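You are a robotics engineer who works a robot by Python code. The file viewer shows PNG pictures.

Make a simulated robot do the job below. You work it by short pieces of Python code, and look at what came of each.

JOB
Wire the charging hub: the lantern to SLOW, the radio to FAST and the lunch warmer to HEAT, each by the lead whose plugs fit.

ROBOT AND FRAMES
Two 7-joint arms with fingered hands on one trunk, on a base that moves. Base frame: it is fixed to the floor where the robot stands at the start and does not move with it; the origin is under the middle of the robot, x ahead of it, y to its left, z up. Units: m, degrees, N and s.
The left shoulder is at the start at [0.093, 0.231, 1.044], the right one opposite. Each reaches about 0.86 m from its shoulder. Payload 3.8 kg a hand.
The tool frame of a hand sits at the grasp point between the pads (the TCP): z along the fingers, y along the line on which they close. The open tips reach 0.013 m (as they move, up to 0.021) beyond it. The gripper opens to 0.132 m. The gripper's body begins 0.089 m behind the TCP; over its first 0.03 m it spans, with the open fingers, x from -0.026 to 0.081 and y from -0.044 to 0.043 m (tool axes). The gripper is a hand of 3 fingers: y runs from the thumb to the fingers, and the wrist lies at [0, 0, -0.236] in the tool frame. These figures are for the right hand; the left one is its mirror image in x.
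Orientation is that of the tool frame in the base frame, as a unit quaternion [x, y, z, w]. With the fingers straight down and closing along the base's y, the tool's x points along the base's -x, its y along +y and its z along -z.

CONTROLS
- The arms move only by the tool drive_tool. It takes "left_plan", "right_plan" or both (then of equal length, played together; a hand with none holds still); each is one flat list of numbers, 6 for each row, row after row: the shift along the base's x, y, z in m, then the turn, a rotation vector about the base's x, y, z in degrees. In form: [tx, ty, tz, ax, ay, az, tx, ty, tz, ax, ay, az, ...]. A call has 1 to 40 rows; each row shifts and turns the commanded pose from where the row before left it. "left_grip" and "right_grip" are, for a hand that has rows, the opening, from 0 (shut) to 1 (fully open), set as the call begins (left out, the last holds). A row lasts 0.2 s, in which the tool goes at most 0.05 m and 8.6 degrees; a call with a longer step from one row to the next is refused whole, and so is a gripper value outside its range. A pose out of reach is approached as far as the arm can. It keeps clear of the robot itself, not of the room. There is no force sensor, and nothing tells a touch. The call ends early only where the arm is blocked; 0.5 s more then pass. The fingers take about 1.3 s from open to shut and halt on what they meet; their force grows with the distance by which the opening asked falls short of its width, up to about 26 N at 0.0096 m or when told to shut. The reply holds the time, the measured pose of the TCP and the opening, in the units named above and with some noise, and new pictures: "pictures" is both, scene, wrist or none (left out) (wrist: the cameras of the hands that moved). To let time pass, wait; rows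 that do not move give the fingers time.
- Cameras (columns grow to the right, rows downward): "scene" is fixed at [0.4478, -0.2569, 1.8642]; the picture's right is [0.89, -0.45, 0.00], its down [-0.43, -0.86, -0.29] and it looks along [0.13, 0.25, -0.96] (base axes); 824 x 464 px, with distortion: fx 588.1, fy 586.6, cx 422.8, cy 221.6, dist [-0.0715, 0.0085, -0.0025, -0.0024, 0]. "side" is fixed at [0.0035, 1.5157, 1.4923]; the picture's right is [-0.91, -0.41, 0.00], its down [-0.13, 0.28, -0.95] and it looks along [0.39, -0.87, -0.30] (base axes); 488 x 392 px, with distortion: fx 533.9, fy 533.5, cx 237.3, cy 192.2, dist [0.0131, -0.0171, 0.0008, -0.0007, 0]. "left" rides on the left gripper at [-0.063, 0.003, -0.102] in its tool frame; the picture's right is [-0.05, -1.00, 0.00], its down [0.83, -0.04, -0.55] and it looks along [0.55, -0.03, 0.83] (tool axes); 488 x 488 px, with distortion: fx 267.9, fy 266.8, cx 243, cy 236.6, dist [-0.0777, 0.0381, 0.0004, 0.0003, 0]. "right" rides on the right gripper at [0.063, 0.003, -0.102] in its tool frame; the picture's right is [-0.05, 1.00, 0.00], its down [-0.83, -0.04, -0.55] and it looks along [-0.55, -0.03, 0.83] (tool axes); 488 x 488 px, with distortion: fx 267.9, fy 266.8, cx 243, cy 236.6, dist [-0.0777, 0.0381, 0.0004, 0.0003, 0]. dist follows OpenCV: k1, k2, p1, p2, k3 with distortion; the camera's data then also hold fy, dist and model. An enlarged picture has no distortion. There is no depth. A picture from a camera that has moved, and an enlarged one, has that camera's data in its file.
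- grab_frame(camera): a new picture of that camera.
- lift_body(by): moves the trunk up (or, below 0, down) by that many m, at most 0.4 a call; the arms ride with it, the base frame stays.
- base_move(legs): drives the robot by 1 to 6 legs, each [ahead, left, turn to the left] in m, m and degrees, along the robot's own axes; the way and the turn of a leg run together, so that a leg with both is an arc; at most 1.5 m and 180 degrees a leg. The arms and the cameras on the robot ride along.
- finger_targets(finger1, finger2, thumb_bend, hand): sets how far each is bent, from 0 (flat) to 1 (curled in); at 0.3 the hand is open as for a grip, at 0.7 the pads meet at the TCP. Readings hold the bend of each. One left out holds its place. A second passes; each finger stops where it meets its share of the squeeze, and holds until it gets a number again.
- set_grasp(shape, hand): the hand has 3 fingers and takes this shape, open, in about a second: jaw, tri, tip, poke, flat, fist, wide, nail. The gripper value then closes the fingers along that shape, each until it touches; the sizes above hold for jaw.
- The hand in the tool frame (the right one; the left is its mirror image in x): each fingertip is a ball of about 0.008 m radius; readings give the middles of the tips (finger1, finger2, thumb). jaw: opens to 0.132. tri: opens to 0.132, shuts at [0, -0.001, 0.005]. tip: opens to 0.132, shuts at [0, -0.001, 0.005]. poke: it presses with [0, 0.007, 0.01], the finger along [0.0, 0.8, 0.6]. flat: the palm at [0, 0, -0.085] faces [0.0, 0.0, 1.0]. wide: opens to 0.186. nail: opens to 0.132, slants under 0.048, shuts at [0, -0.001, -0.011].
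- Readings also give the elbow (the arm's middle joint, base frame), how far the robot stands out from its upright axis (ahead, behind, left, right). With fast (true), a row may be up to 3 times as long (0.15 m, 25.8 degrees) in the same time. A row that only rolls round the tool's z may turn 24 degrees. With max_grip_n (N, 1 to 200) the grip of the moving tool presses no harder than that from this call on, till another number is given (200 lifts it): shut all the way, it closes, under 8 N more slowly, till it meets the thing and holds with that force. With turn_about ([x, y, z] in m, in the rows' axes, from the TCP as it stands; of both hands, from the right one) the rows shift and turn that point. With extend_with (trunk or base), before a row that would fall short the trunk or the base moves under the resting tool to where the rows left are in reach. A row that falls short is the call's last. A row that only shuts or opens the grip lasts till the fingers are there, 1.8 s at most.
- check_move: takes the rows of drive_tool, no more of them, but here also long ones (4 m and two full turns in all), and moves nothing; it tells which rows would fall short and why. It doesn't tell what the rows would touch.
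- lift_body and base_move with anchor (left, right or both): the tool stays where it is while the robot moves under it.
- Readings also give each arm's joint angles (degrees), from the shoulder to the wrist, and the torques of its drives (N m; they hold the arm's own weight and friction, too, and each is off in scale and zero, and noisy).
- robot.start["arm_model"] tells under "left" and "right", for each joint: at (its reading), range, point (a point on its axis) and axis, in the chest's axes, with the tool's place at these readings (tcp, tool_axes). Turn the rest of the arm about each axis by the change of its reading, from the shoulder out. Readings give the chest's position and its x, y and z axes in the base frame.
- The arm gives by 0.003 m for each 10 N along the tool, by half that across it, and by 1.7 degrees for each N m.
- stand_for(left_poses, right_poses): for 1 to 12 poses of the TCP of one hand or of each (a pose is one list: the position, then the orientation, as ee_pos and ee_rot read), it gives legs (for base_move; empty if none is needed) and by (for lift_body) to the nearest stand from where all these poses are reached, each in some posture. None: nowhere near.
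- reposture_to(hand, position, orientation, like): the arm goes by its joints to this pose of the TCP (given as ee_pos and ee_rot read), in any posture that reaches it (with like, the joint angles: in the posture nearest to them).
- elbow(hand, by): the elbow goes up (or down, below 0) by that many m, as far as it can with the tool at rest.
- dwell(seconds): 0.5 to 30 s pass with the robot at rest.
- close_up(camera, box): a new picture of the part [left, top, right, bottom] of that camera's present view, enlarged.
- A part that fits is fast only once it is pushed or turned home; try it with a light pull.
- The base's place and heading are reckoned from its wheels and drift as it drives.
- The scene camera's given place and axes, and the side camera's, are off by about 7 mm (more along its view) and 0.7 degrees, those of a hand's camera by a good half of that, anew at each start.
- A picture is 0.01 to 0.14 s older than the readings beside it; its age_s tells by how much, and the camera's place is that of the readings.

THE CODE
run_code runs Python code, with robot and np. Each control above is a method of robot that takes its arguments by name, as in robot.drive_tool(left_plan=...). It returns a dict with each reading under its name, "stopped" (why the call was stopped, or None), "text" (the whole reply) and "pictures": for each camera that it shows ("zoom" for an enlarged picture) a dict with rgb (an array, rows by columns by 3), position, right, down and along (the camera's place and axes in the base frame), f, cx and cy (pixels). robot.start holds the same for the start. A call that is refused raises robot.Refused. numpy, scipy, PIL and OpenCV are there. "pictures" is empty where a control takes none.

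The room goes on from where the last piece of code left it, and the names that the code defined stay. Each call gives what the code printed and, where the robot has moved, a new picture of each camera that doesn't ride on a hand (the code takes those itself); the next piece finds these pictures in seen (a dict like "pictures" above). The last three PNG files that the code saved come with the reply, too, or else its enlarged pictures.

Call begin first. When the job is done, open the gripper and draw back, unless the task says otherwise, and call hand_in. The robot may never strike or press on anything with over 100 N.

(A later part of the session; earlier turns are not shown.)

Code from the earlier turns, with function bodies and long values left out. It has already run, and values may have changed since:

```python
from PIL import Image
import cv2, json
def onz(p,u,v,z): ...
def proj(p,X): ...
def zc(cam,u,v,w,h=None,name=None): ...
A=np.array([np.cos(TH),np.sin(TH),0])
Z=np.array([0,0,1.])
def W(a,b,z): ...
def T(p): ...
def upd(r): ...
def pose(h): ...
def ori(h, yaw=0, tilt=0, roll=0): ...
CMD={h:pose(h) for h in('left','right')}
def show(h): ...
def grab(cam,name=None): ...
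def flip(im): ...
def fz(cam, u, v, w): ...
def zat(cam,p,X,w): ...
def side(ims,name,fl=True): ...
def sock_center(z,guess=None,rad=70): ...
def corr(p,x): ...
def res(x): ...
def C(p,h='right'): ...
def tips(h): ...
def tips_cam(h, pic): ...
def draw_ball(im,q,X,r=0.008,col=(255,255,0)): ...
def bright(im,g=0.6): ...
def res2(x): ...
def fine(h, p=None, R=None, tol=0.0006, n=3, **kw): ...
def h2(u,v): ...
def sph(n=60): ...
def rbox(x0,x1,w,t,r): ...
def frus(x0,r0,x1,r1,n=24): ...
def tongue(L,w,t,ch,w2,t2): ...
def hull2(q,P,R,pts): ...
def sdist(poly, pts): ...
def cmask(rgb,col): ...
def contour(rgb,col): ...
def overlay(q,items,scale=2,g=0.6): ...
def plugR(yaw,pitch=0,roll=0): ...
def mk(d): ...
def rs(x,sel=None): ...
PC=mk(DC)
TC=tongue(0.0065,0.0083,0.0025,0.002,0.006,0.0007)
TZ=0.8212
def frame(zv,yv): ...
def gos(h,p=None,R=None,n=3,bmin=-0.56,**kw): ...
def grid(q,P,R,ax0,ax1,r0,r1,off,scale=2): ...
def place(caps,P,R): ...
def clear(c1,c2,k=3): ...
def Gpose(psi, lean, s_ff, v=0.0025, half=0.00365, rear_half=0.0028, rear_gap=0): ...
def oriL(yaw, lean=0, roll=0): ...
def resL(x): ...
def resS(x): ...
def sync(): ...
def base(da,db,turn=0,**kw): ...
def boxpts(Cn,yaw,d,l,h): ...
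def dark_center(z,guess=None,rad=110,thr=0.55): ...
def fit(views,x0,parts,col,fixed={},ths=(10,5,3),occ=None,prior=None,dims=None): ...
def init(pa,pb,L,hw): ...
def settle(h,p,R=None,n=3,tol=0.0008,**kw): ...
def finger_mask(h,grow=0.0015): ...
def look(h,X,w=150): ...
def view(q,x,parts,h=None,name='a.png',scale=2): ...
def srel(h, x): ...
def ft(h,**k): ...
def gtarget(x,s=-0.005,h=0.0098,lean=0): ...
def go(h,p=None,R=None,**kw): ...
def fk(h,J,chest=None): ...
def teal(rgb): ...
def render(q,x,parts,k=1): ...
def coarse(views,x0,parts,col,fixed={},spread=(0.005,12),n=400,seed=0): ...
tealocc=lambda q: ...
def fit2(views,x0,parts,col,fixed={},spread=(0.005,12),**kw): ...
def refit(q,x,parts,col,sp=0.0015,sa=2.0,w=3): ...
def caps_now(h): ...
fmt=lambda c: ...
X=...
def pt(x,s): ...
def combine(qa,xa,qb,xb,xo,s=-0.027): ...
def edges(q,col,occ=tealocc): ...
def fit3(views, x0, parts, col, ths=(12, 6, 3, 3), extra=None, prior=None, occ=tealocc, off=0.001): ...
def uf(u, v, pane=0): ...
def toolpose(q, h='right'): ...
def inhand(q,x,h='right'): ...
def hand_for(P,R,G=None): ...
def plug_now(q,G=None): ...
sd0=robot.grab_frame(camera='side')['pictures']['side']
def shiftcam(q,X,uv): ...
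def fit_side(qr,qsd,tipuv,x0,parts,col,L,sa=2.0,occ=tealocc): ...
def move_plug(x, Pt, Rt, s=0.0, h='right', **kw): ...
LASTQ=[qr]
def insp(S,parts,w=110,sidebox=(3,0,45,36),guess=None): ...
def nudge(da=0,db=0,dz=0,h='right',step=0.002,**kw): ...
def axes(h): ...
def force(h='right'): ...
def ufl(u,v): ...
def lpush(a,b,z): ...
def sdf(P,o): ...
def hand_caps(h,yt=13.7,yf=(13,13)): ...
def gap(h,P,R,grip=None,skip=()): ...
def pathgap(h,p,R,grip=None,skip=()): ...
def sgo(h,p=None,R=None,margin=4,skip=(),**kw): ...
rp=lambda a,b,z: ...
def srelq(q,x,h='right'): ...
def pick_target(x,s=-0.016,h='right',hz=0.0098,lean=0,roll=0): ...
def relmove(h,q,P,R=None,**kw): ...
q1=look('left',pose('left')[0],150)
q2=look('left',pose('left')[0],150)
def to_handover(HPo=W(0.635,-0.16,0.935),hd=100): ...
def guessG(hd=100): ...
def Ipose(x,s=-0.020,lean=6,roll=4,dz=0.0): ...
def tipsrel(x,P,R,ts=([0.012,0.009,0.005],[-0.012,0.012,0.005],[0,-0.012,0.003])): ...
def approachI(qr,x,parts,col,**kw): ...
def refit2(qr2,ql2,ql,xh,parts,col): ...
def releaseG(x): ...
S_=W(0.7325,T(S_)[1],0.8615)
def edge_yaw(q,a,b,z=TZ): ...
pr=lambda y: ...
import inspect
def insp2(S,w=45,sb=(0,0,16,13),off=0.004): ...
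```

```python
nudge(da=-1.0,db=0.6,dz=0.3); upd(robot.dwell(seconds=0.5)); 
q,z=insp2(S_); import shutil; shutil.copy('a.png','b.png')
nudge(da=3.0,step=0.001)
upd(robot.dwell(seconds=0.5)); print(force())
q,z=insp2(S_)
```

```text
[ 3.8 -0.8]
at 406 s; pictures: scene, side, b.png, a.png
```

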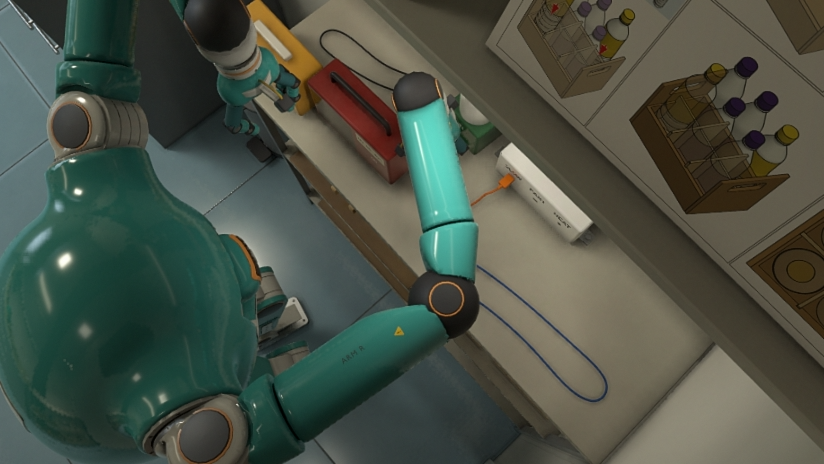

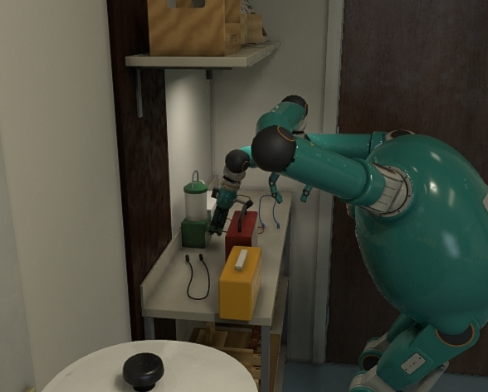

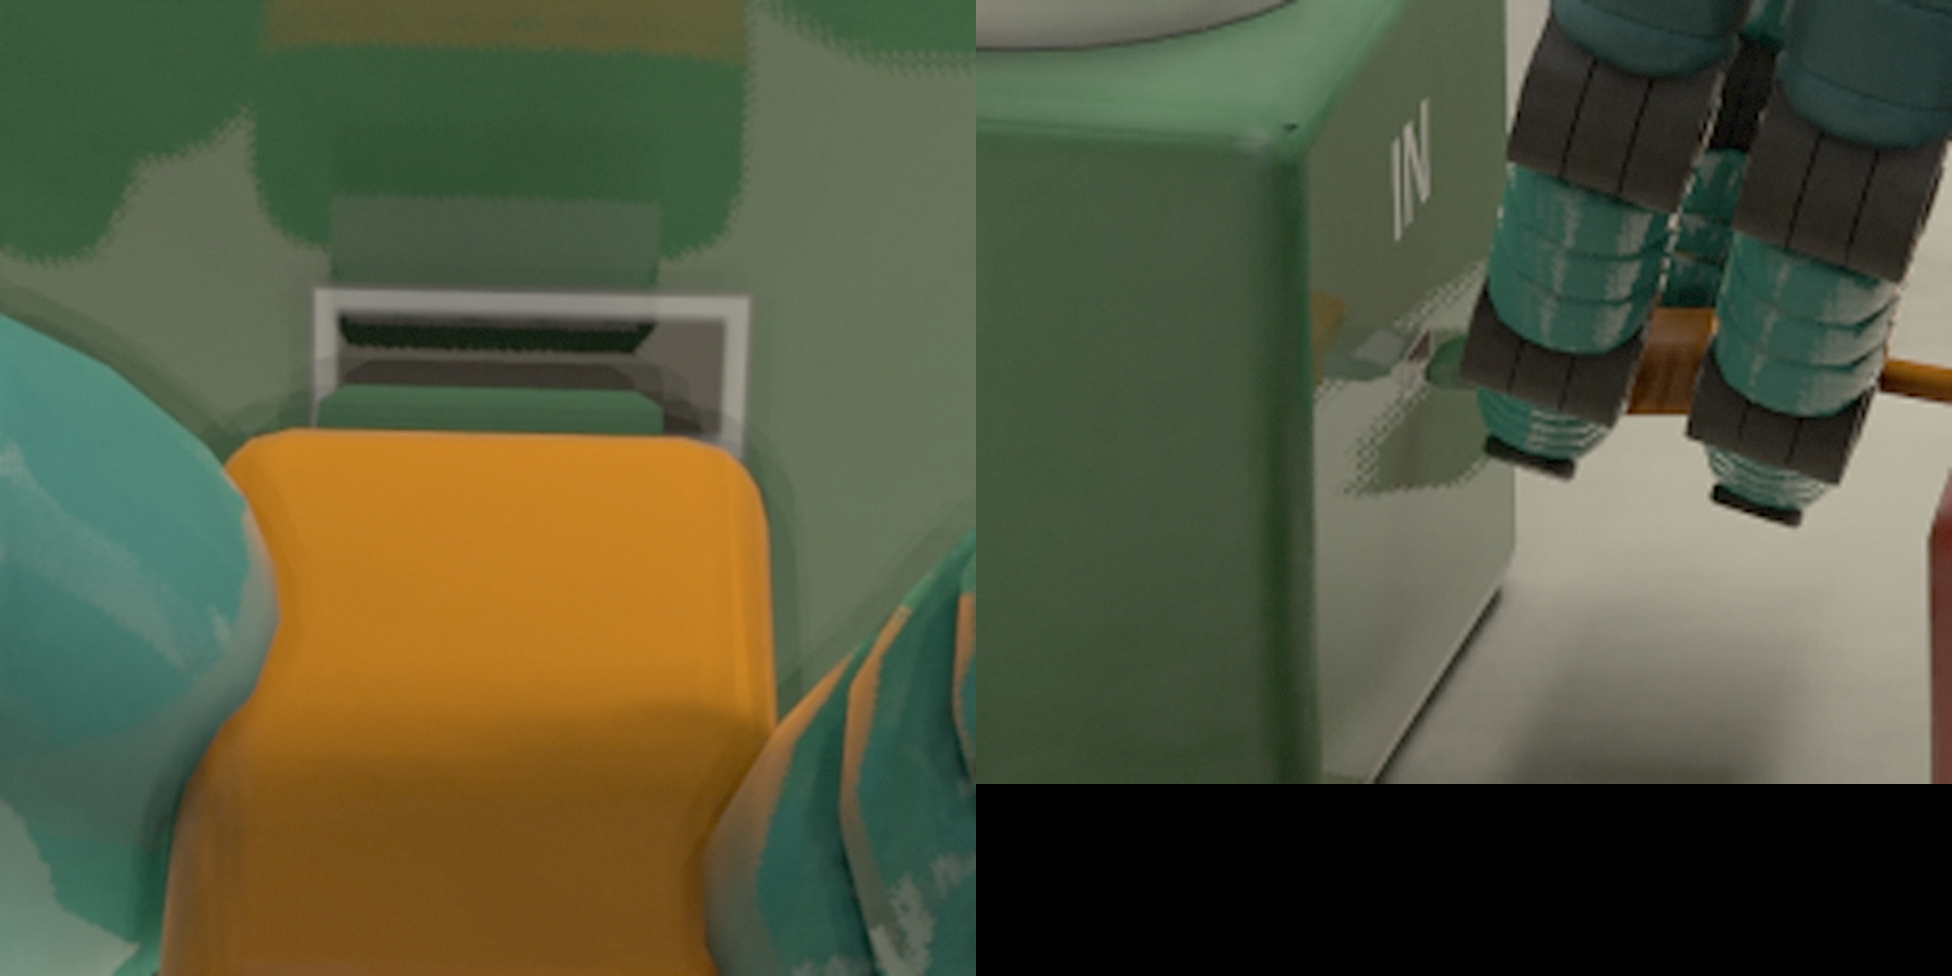

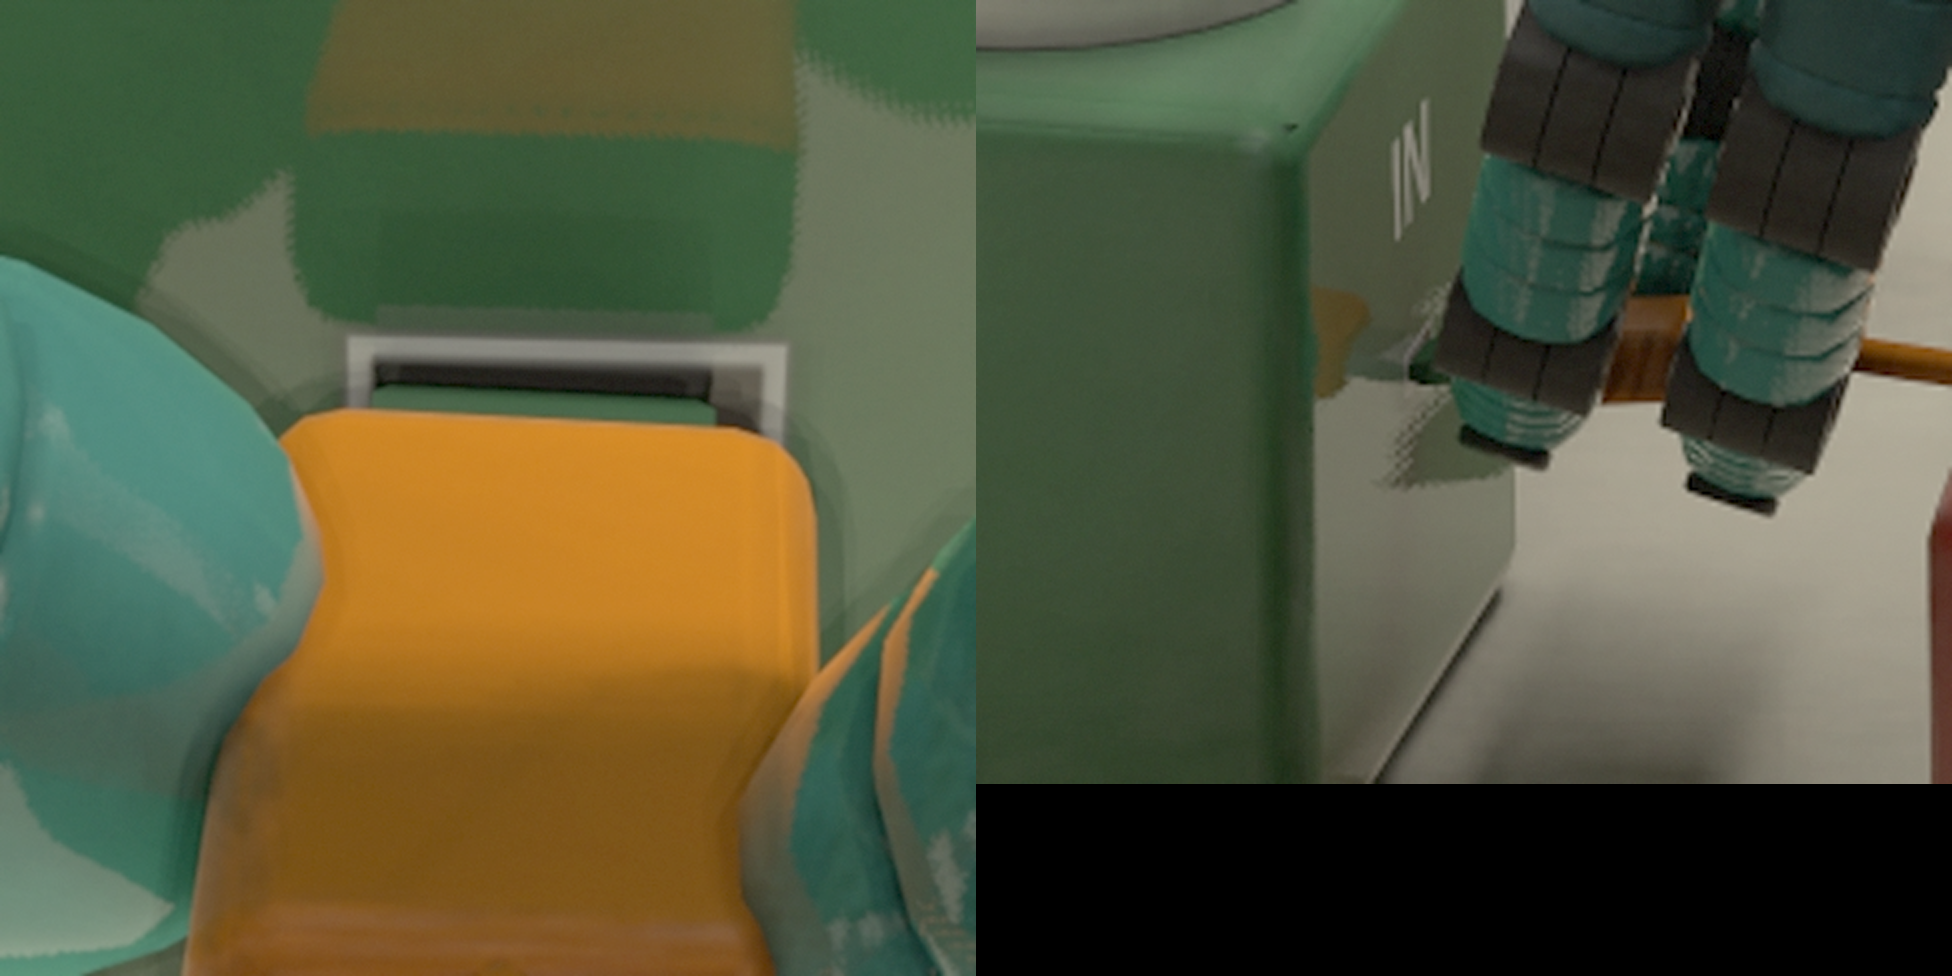

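```python
nudge(da=2.0,db=-0.3,step=0.001,max_grip_n=20)
upd(robot.dwell(seconds=0.5)); print(force())
q,z=insp2(S_)
```

```text
[ 2.5 -1.5]
at 408 s; pictures: scene, side, a.png
```

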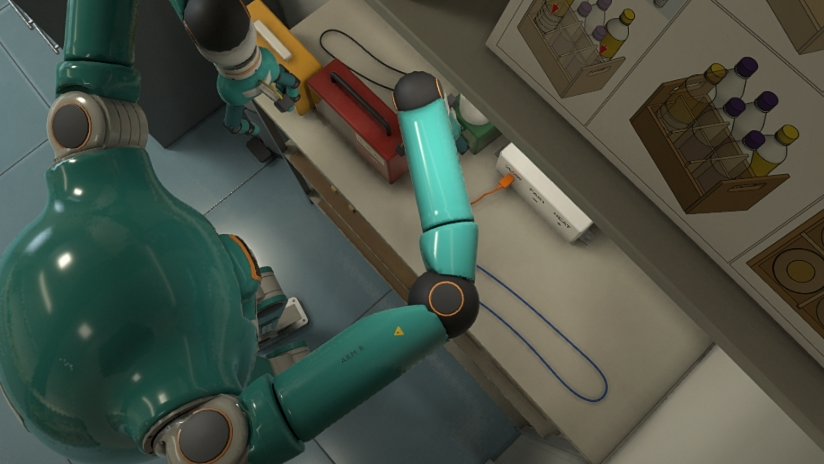

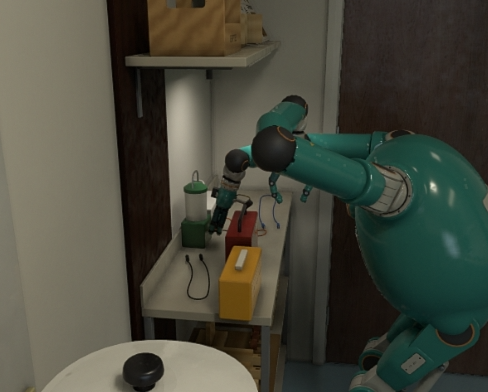

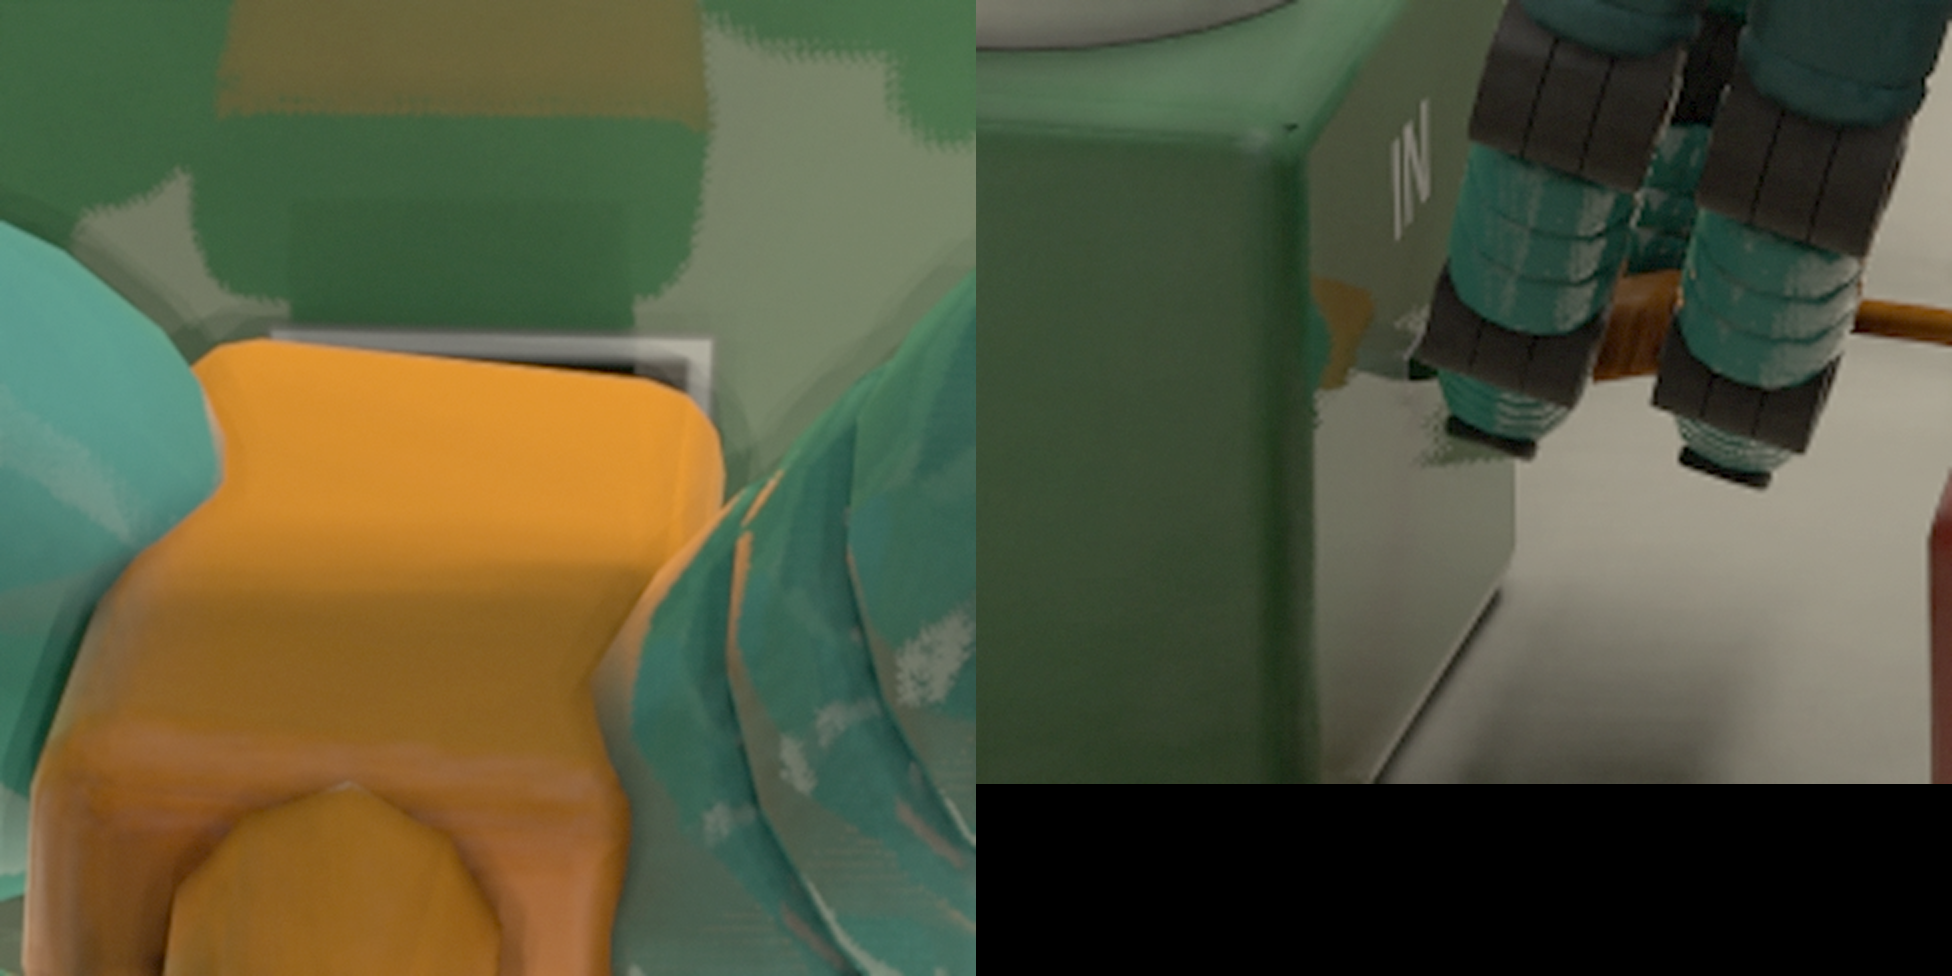

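```python
nudge(da=-4,step=0.002); nudge(da=-5,dz=-0.0,step=0.003)
upd(robot.dwell(seconds=0.5)); print(force())
q,z=insp2(S_); shutil.copy('a.png','b.png')
q,z,x=insp(S_,PC+[TC],w=110,sidebox=(3,0,36,29)); print(x.round(4))
```

```text
[ 1.3 -1.1]
[  0.721   -0.0629   0.8642  -1.6656   0.0718 179.7922]
at 411 s; pictures: scene, side, b.png, a.png
```

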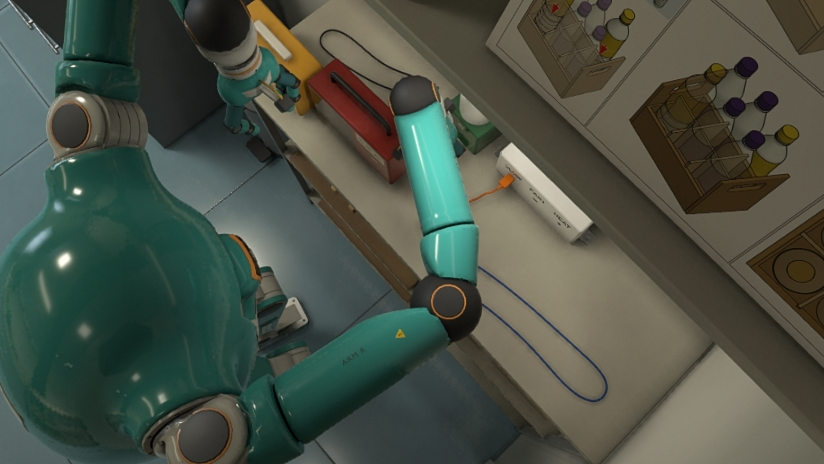

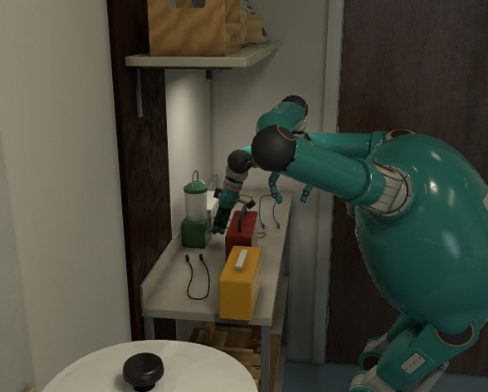

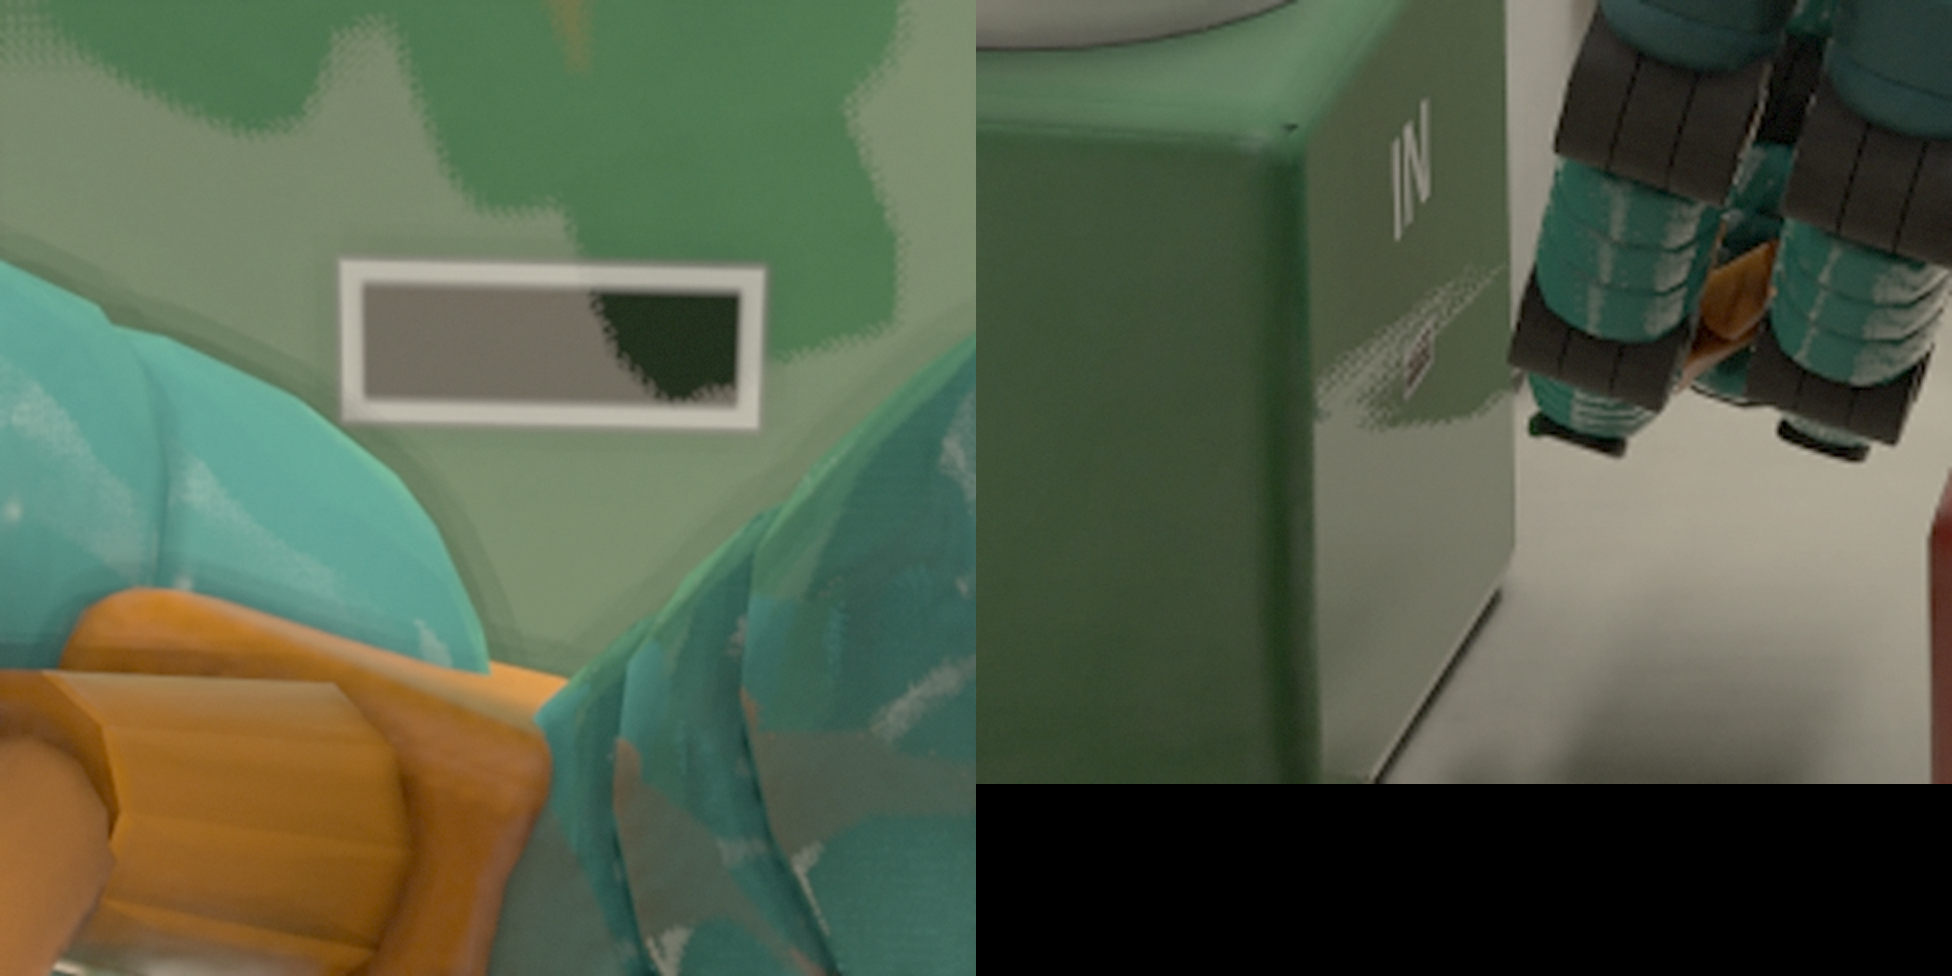

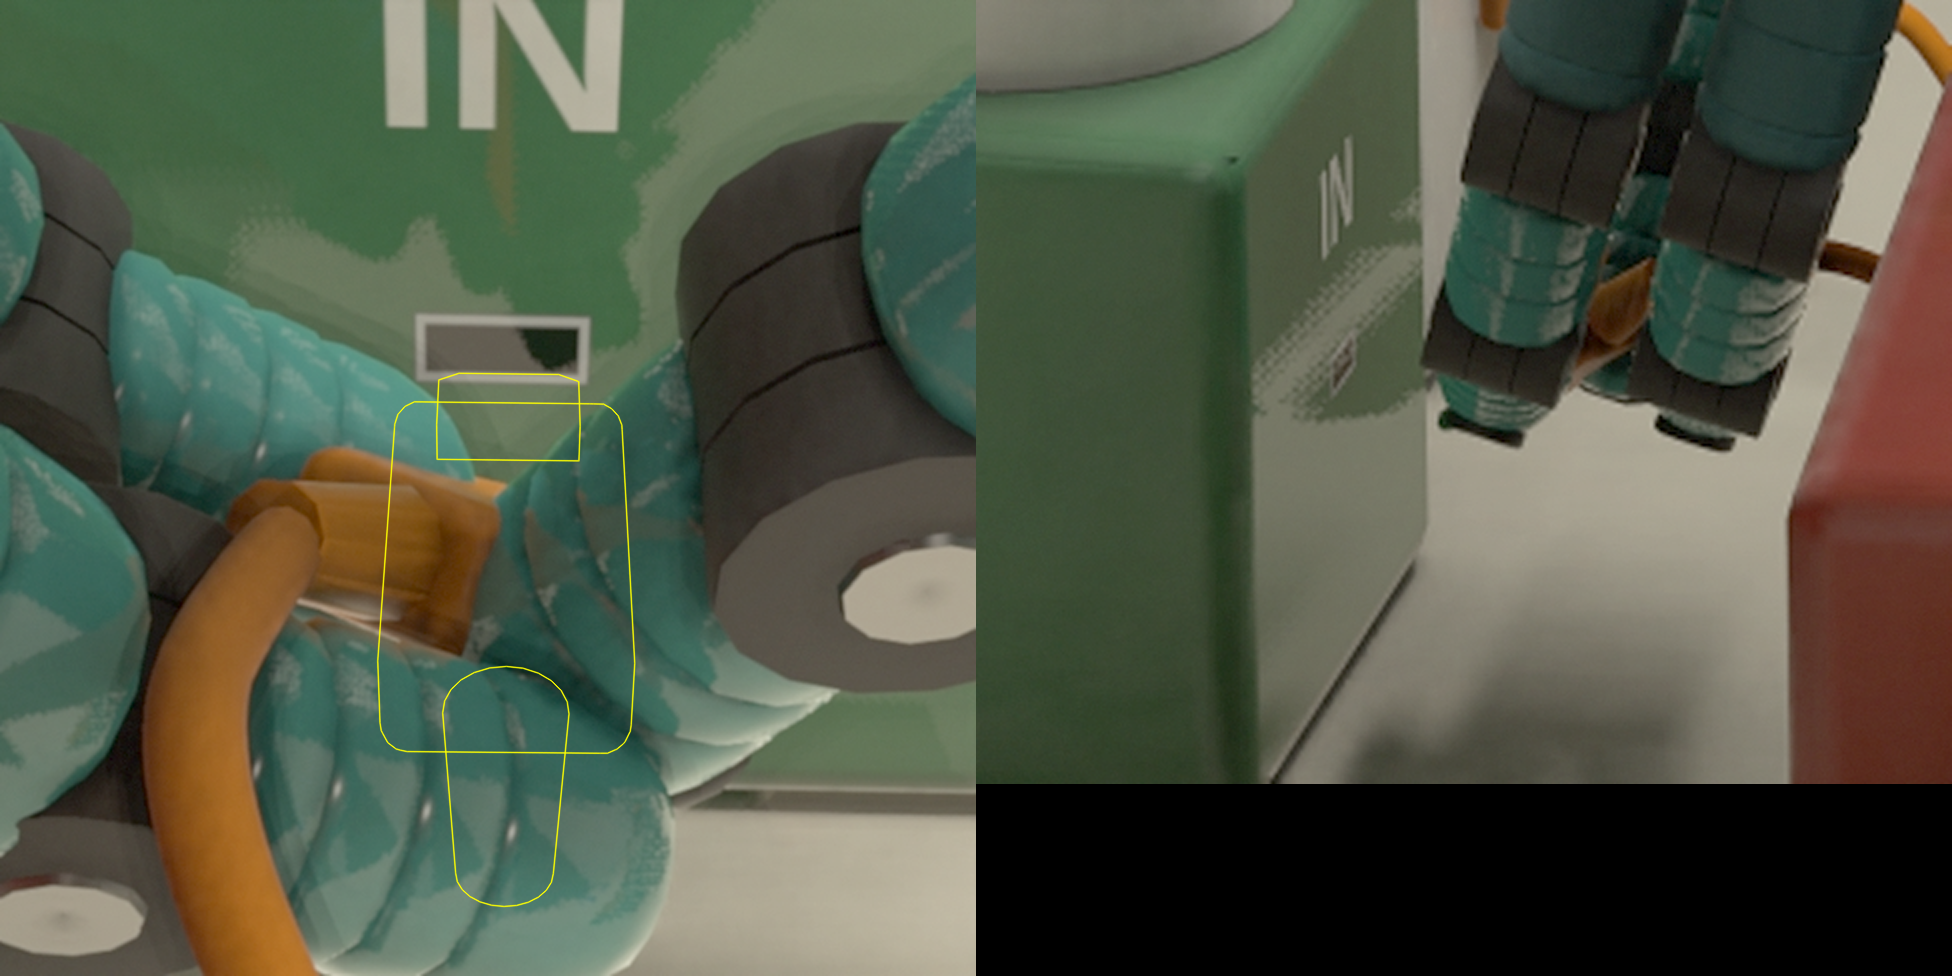

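```python
u,v=proj(sd0,S_+Z*0.11); z=zc('side',u+8,v,125,100)
Image.fromarray(cv2.resize(bright(z['rgb']),None,fx=3,fy=3,interpolation=cv2.INTER_CUBIC)).save('a.png')
print(gap('right',*pose('right')))
```

```text
[(5.4, 'radio', 'cam'), (12.7, 'lant', 'f20'), (17.7, 'rhandle', 'cam'), (19.4, 'lcap', 'back'), (22.7, 'lglass', 'back'), (30.8, 'table', 'f10'), (53.0, 'lhandle', 'back'), (61.2, 'hub', 'thj'), (90.2, 'splash', 'f20'), (105.2, 'wall', 'f20'), (192.4, 'warm', 'f12'), (236.5, 'shelf', 'wrist'), (531.4, 'door', 'thj')]
at 411 s; pictures: a.png
```

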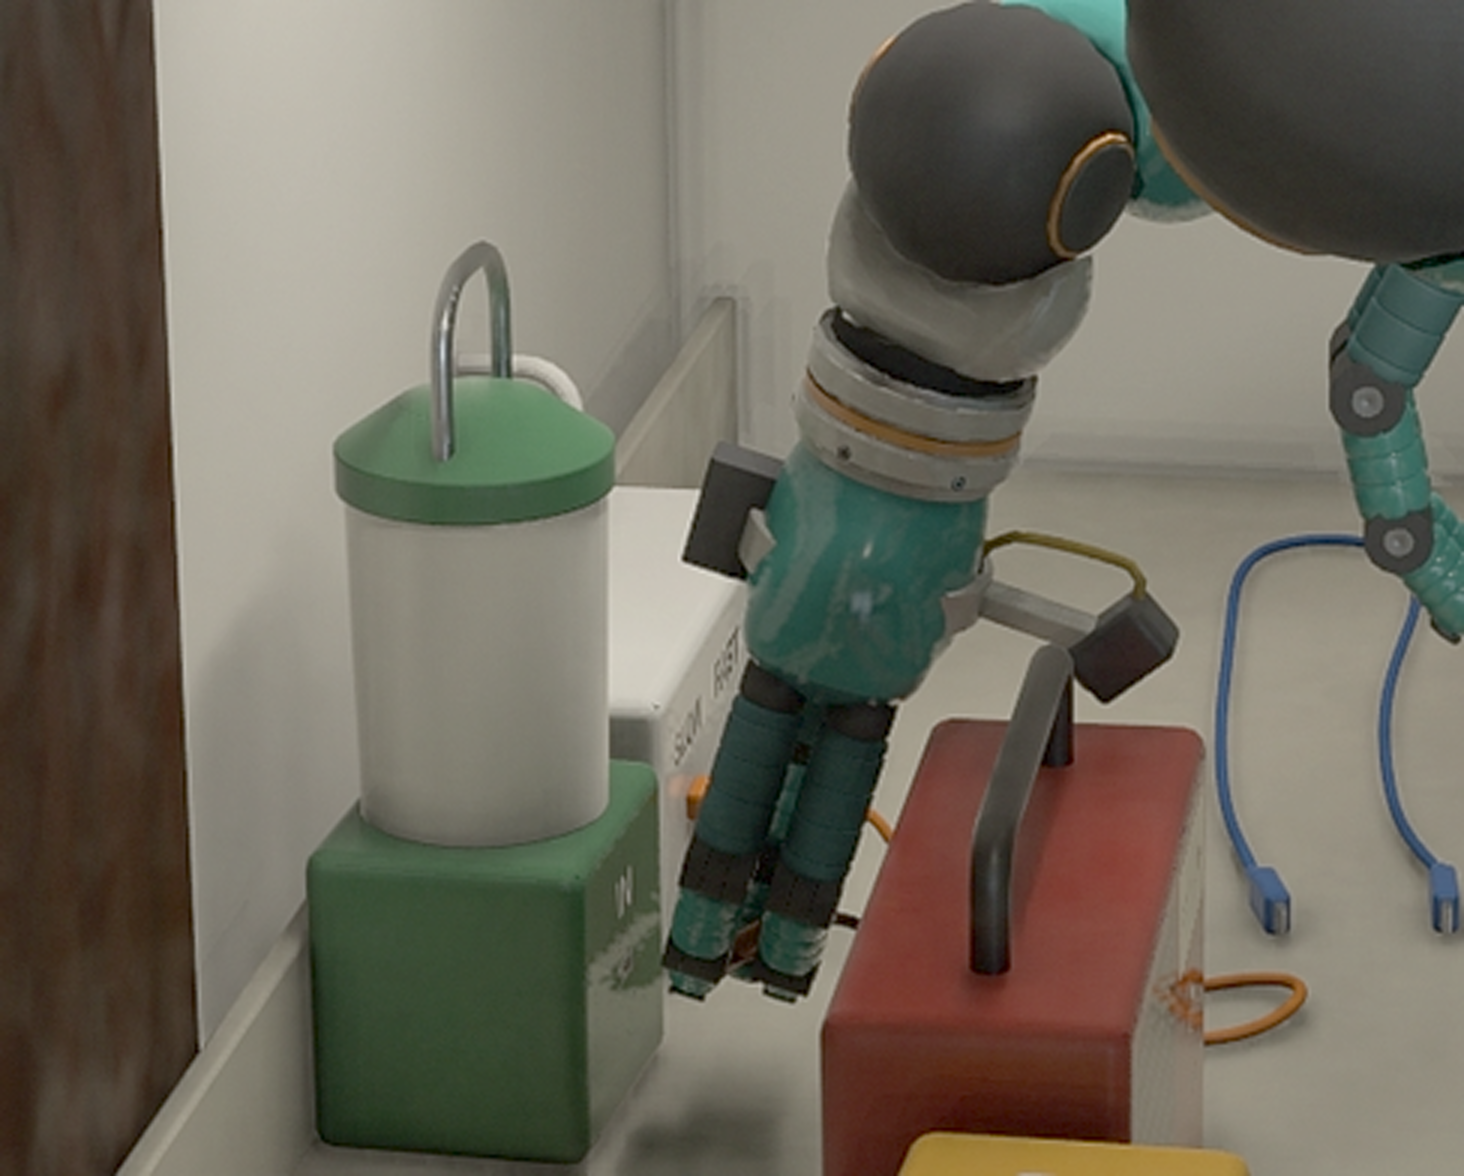

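```python
p0,R0=CMD['right']
sgo('right',p0+W(0.0,-0.02,0.015),step=0.008,quiet=True)
for P,hd in [(W(0.70,-0.115,0.92),5),(W(0.675,-0.135,0.93),30),(W(0.655,-0.145,0.93),65),(W(0.637,-0.151,0.93),100)]:
    sgo('right',*hand_for(P,plugR(hd,0,180)),step=0.012,dstep=5,quiet=True)
show('right'); upd(robot.dwell(seconds=0.5))
q=look('right',pose('right')[0],260); view(q,None,None)
```

```text
right T [ 0.6392 -0.1745  0.9342] err mm [-0.8 -2.2 -0.2] rot err [ 0.1 -0.   0.3] open 0.0031 J [105.2, 46.2, -59.4, 83.2, 100.2, -90.8, -147.2] elbow [ 0.417 -0.424  1.104] stopped None
at 419 s; pictures: scene, side, a.png
```

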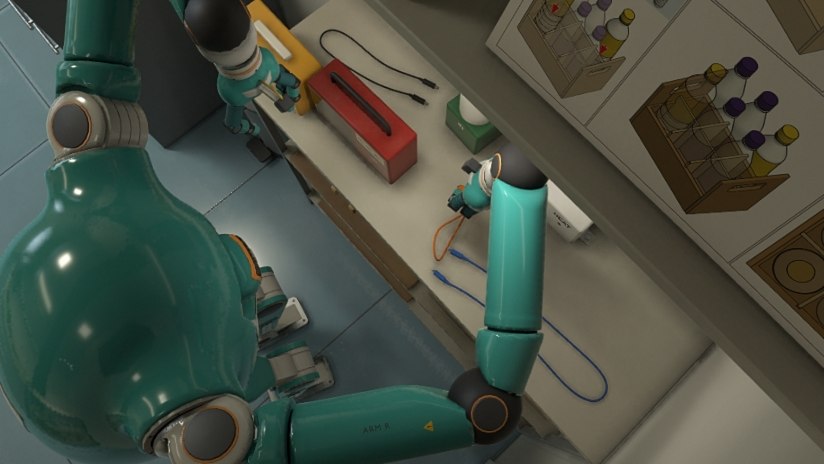

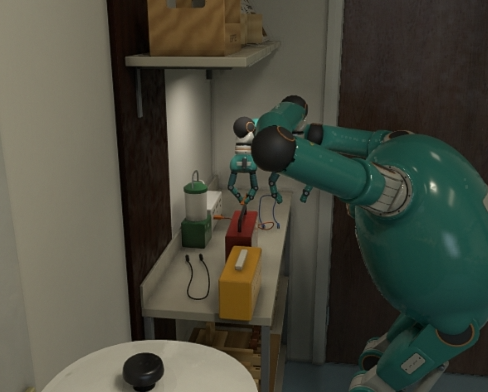

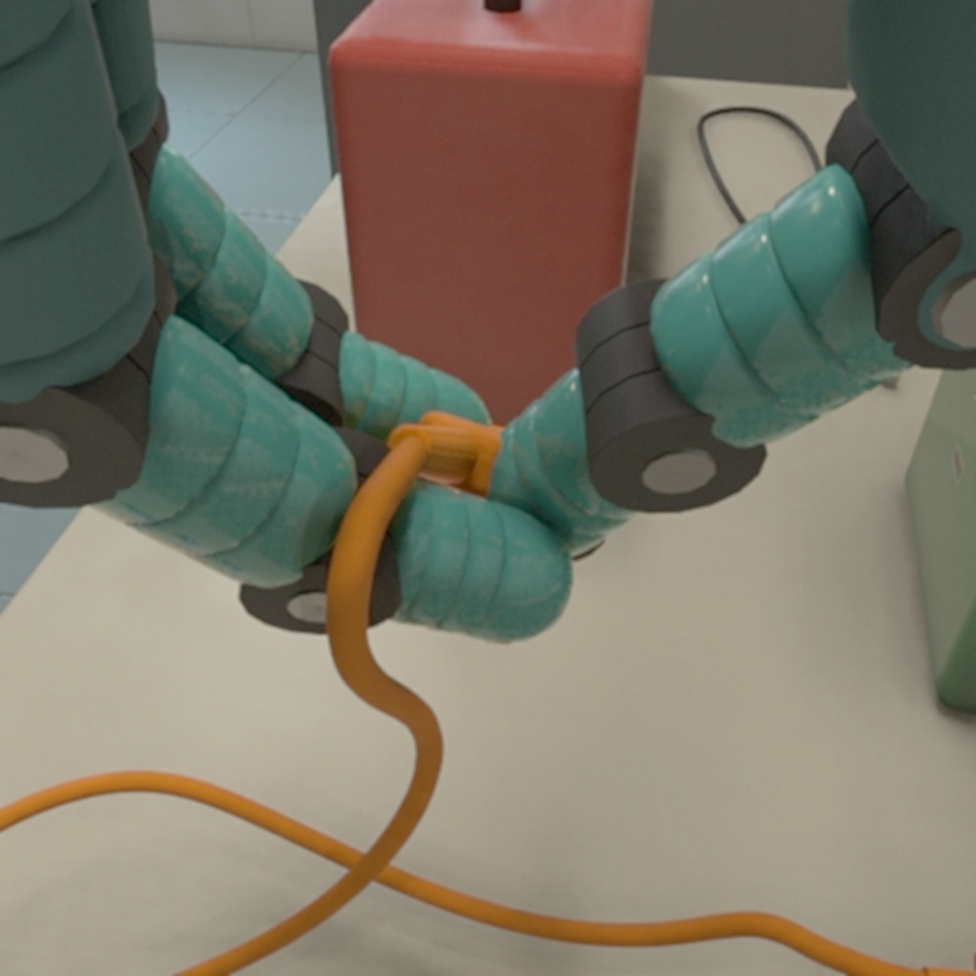

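```python
R_=ori('right',105,5)
sgo('right',W(0.635,-0.15,0.89),R_,step=0.012,dstep=5,quiet=True)
sgo('right',W(0.635,-0.145,TZ+0.0215),R_,step=0.008,margin=3)
go('right',grip=0.25,quiet=True); upd(robot.dwell(seconds=0.5))
sgo('right',W(0.625,-0.17,0.92),R_,step=0.01,quiet=True); upd(robot.dwell(seconds=1))
q=look('right',W(0.635,-0.15,TZ),300); view(q,None,None)
```

```text
right T [ 0.6338 -0.1458  0.8427] err mm [-1.2 -0.8  0. ] rot err [-0.1 -0.3 -0.2] open 0.0031 J [103.8, 37.6, -69.4, 84.2, 88.4, -88.4, -141.4] elbow [ 0.44  -0.387  1.074] stopped None
at 427 s; pictures: scene, side, a.png
```

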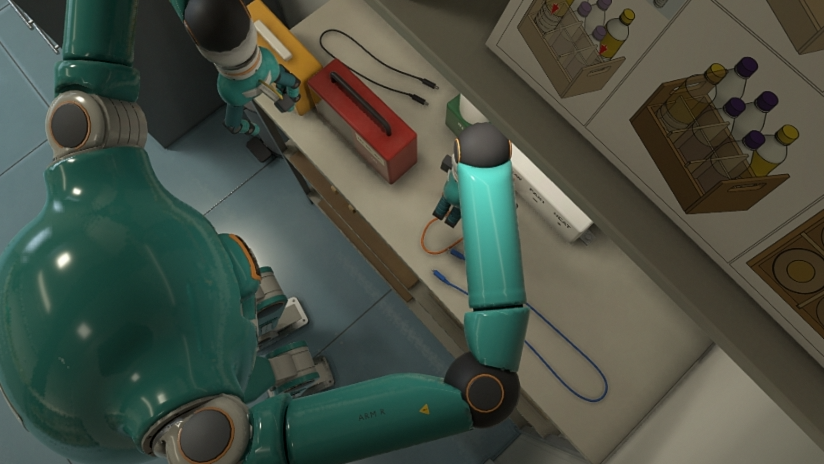

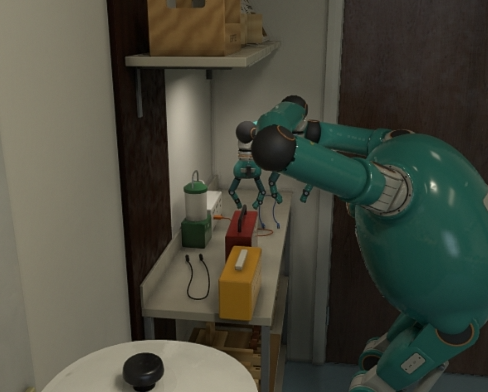

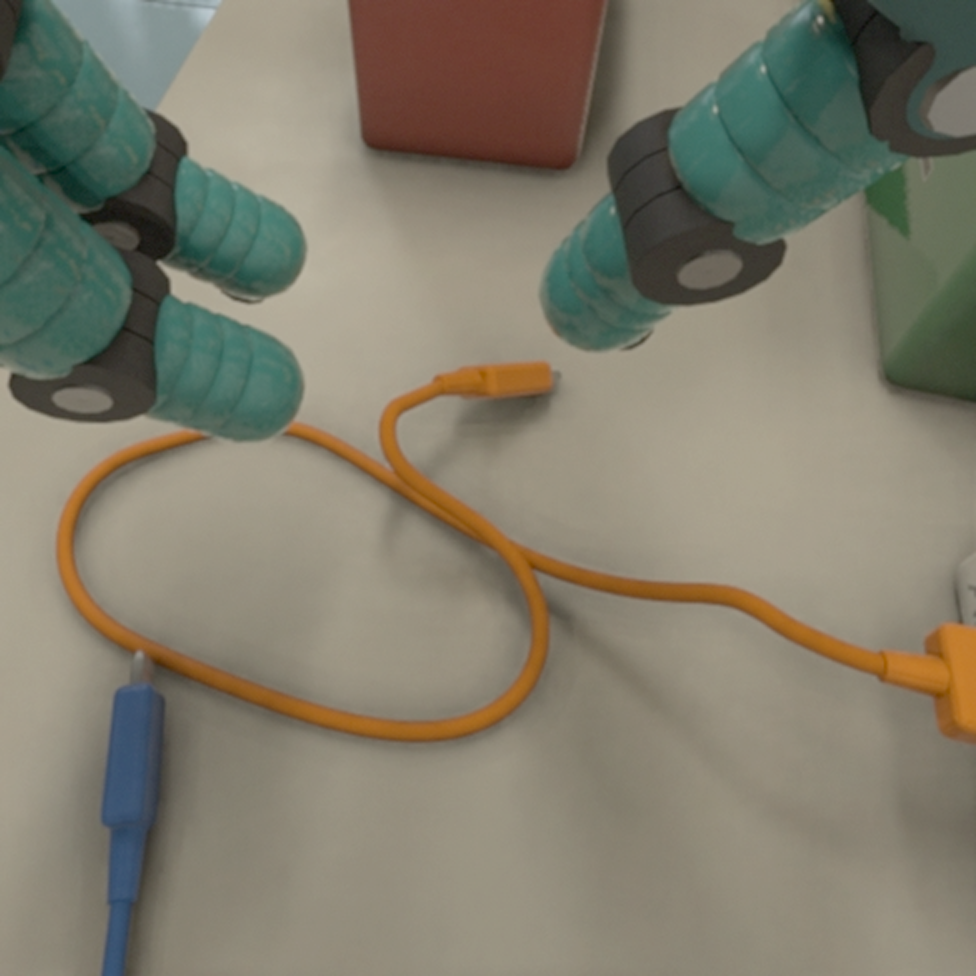

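```python
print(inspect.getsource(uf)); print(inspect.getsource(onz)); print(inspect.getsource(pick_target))
X=onz(q,uf(550,380),TZ+0.005); print(T(X))
q1=look('right',X-A*0.012,90)
sgo('right',W(0.61,-0.17,0.90),ori('right',40,5),step=0.015,dstep=6,quiet=True); upd(robot.dwell(seconds=0.5))
q2=look('right',X-A*0.012,90)
u,v=proj(sd0,X); z=zc('side',u+4,v-3,36,29)
Image.fromarray(np.hstack([view(q1,None,None,name=None),view(q2,None,None,name=None)])).save('a.png')
Image.fromarray(cv2.resize(bright(z['rgb']),None,fx=2,fy=2,interpolation=cv2.INTER_CUBIC)).save('b.png')
```

```text
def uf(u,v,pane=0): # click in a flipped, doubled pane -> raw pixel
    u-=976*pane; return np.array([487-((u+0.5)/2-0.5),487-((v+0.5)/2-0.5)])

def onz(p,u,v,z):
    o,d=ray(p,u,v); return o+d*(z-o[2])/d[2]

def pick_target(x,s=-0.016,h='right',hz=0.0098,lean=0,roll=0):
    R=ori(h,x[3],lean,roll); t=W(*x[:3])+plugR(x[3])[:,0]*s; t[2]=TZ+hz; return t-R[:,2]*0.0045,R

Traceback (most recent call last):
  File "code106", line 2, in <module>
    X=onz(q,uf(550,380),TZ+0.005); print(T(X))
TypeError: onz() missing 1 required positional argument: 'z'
at 427 s; pictures: none, as the robot has not moved
```

```python
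X=onz(q,*uf(550,380),TZ+0.005); print(T(X))
q1=look('right',X-A*0.012,90)
sgo('right',W(0.61,-0.16,0.90),ori('right',40,5),step=0.015,dstep=6,quiet=True); upd(robot.dwell(seconds=0.5))
q2=look('right',X-A*0.012,90)
u,v=proj(sd0,X); z=zc('side',u+4,v-3,36,29)
x=fit2([q1,q2],[*T(X+Z*0.003),20,-25,90],PC,'orange',spread=(0.005,25))
x,vv=fit3([q2,q1],x,PC,'orange')
Image.fromarray(np.hstack([view(vv[1],x,PC+[TC],name=None),view(vv[0],x,PC+[TC],name=None)])).save('a.png')
Image.fromarray(cv2.resize(bright(z['rgb']),None,fx=2,fy=2,interpolation=cv2.INTER_CUBIC)).save('b.png')
```

```text
[ 0.6473 -0.1222  0.8262]
fit [  0.643   -0.1242   0.8296  37.3933 -31.0138 123.9382] n [435, 89] rms 1.15
fit [  0.6426  -0.1227   0.8249  41.1414 -34.0512 130.0385] n [232, 457] rms 1.04 aux [ 0.2 -1.1 -1.   1.1 -0.5] sd [0.78 0.67 1.43 0.35 0.41 0.62]
at 430 s; pictures: scene, side, a.png, b.png
```

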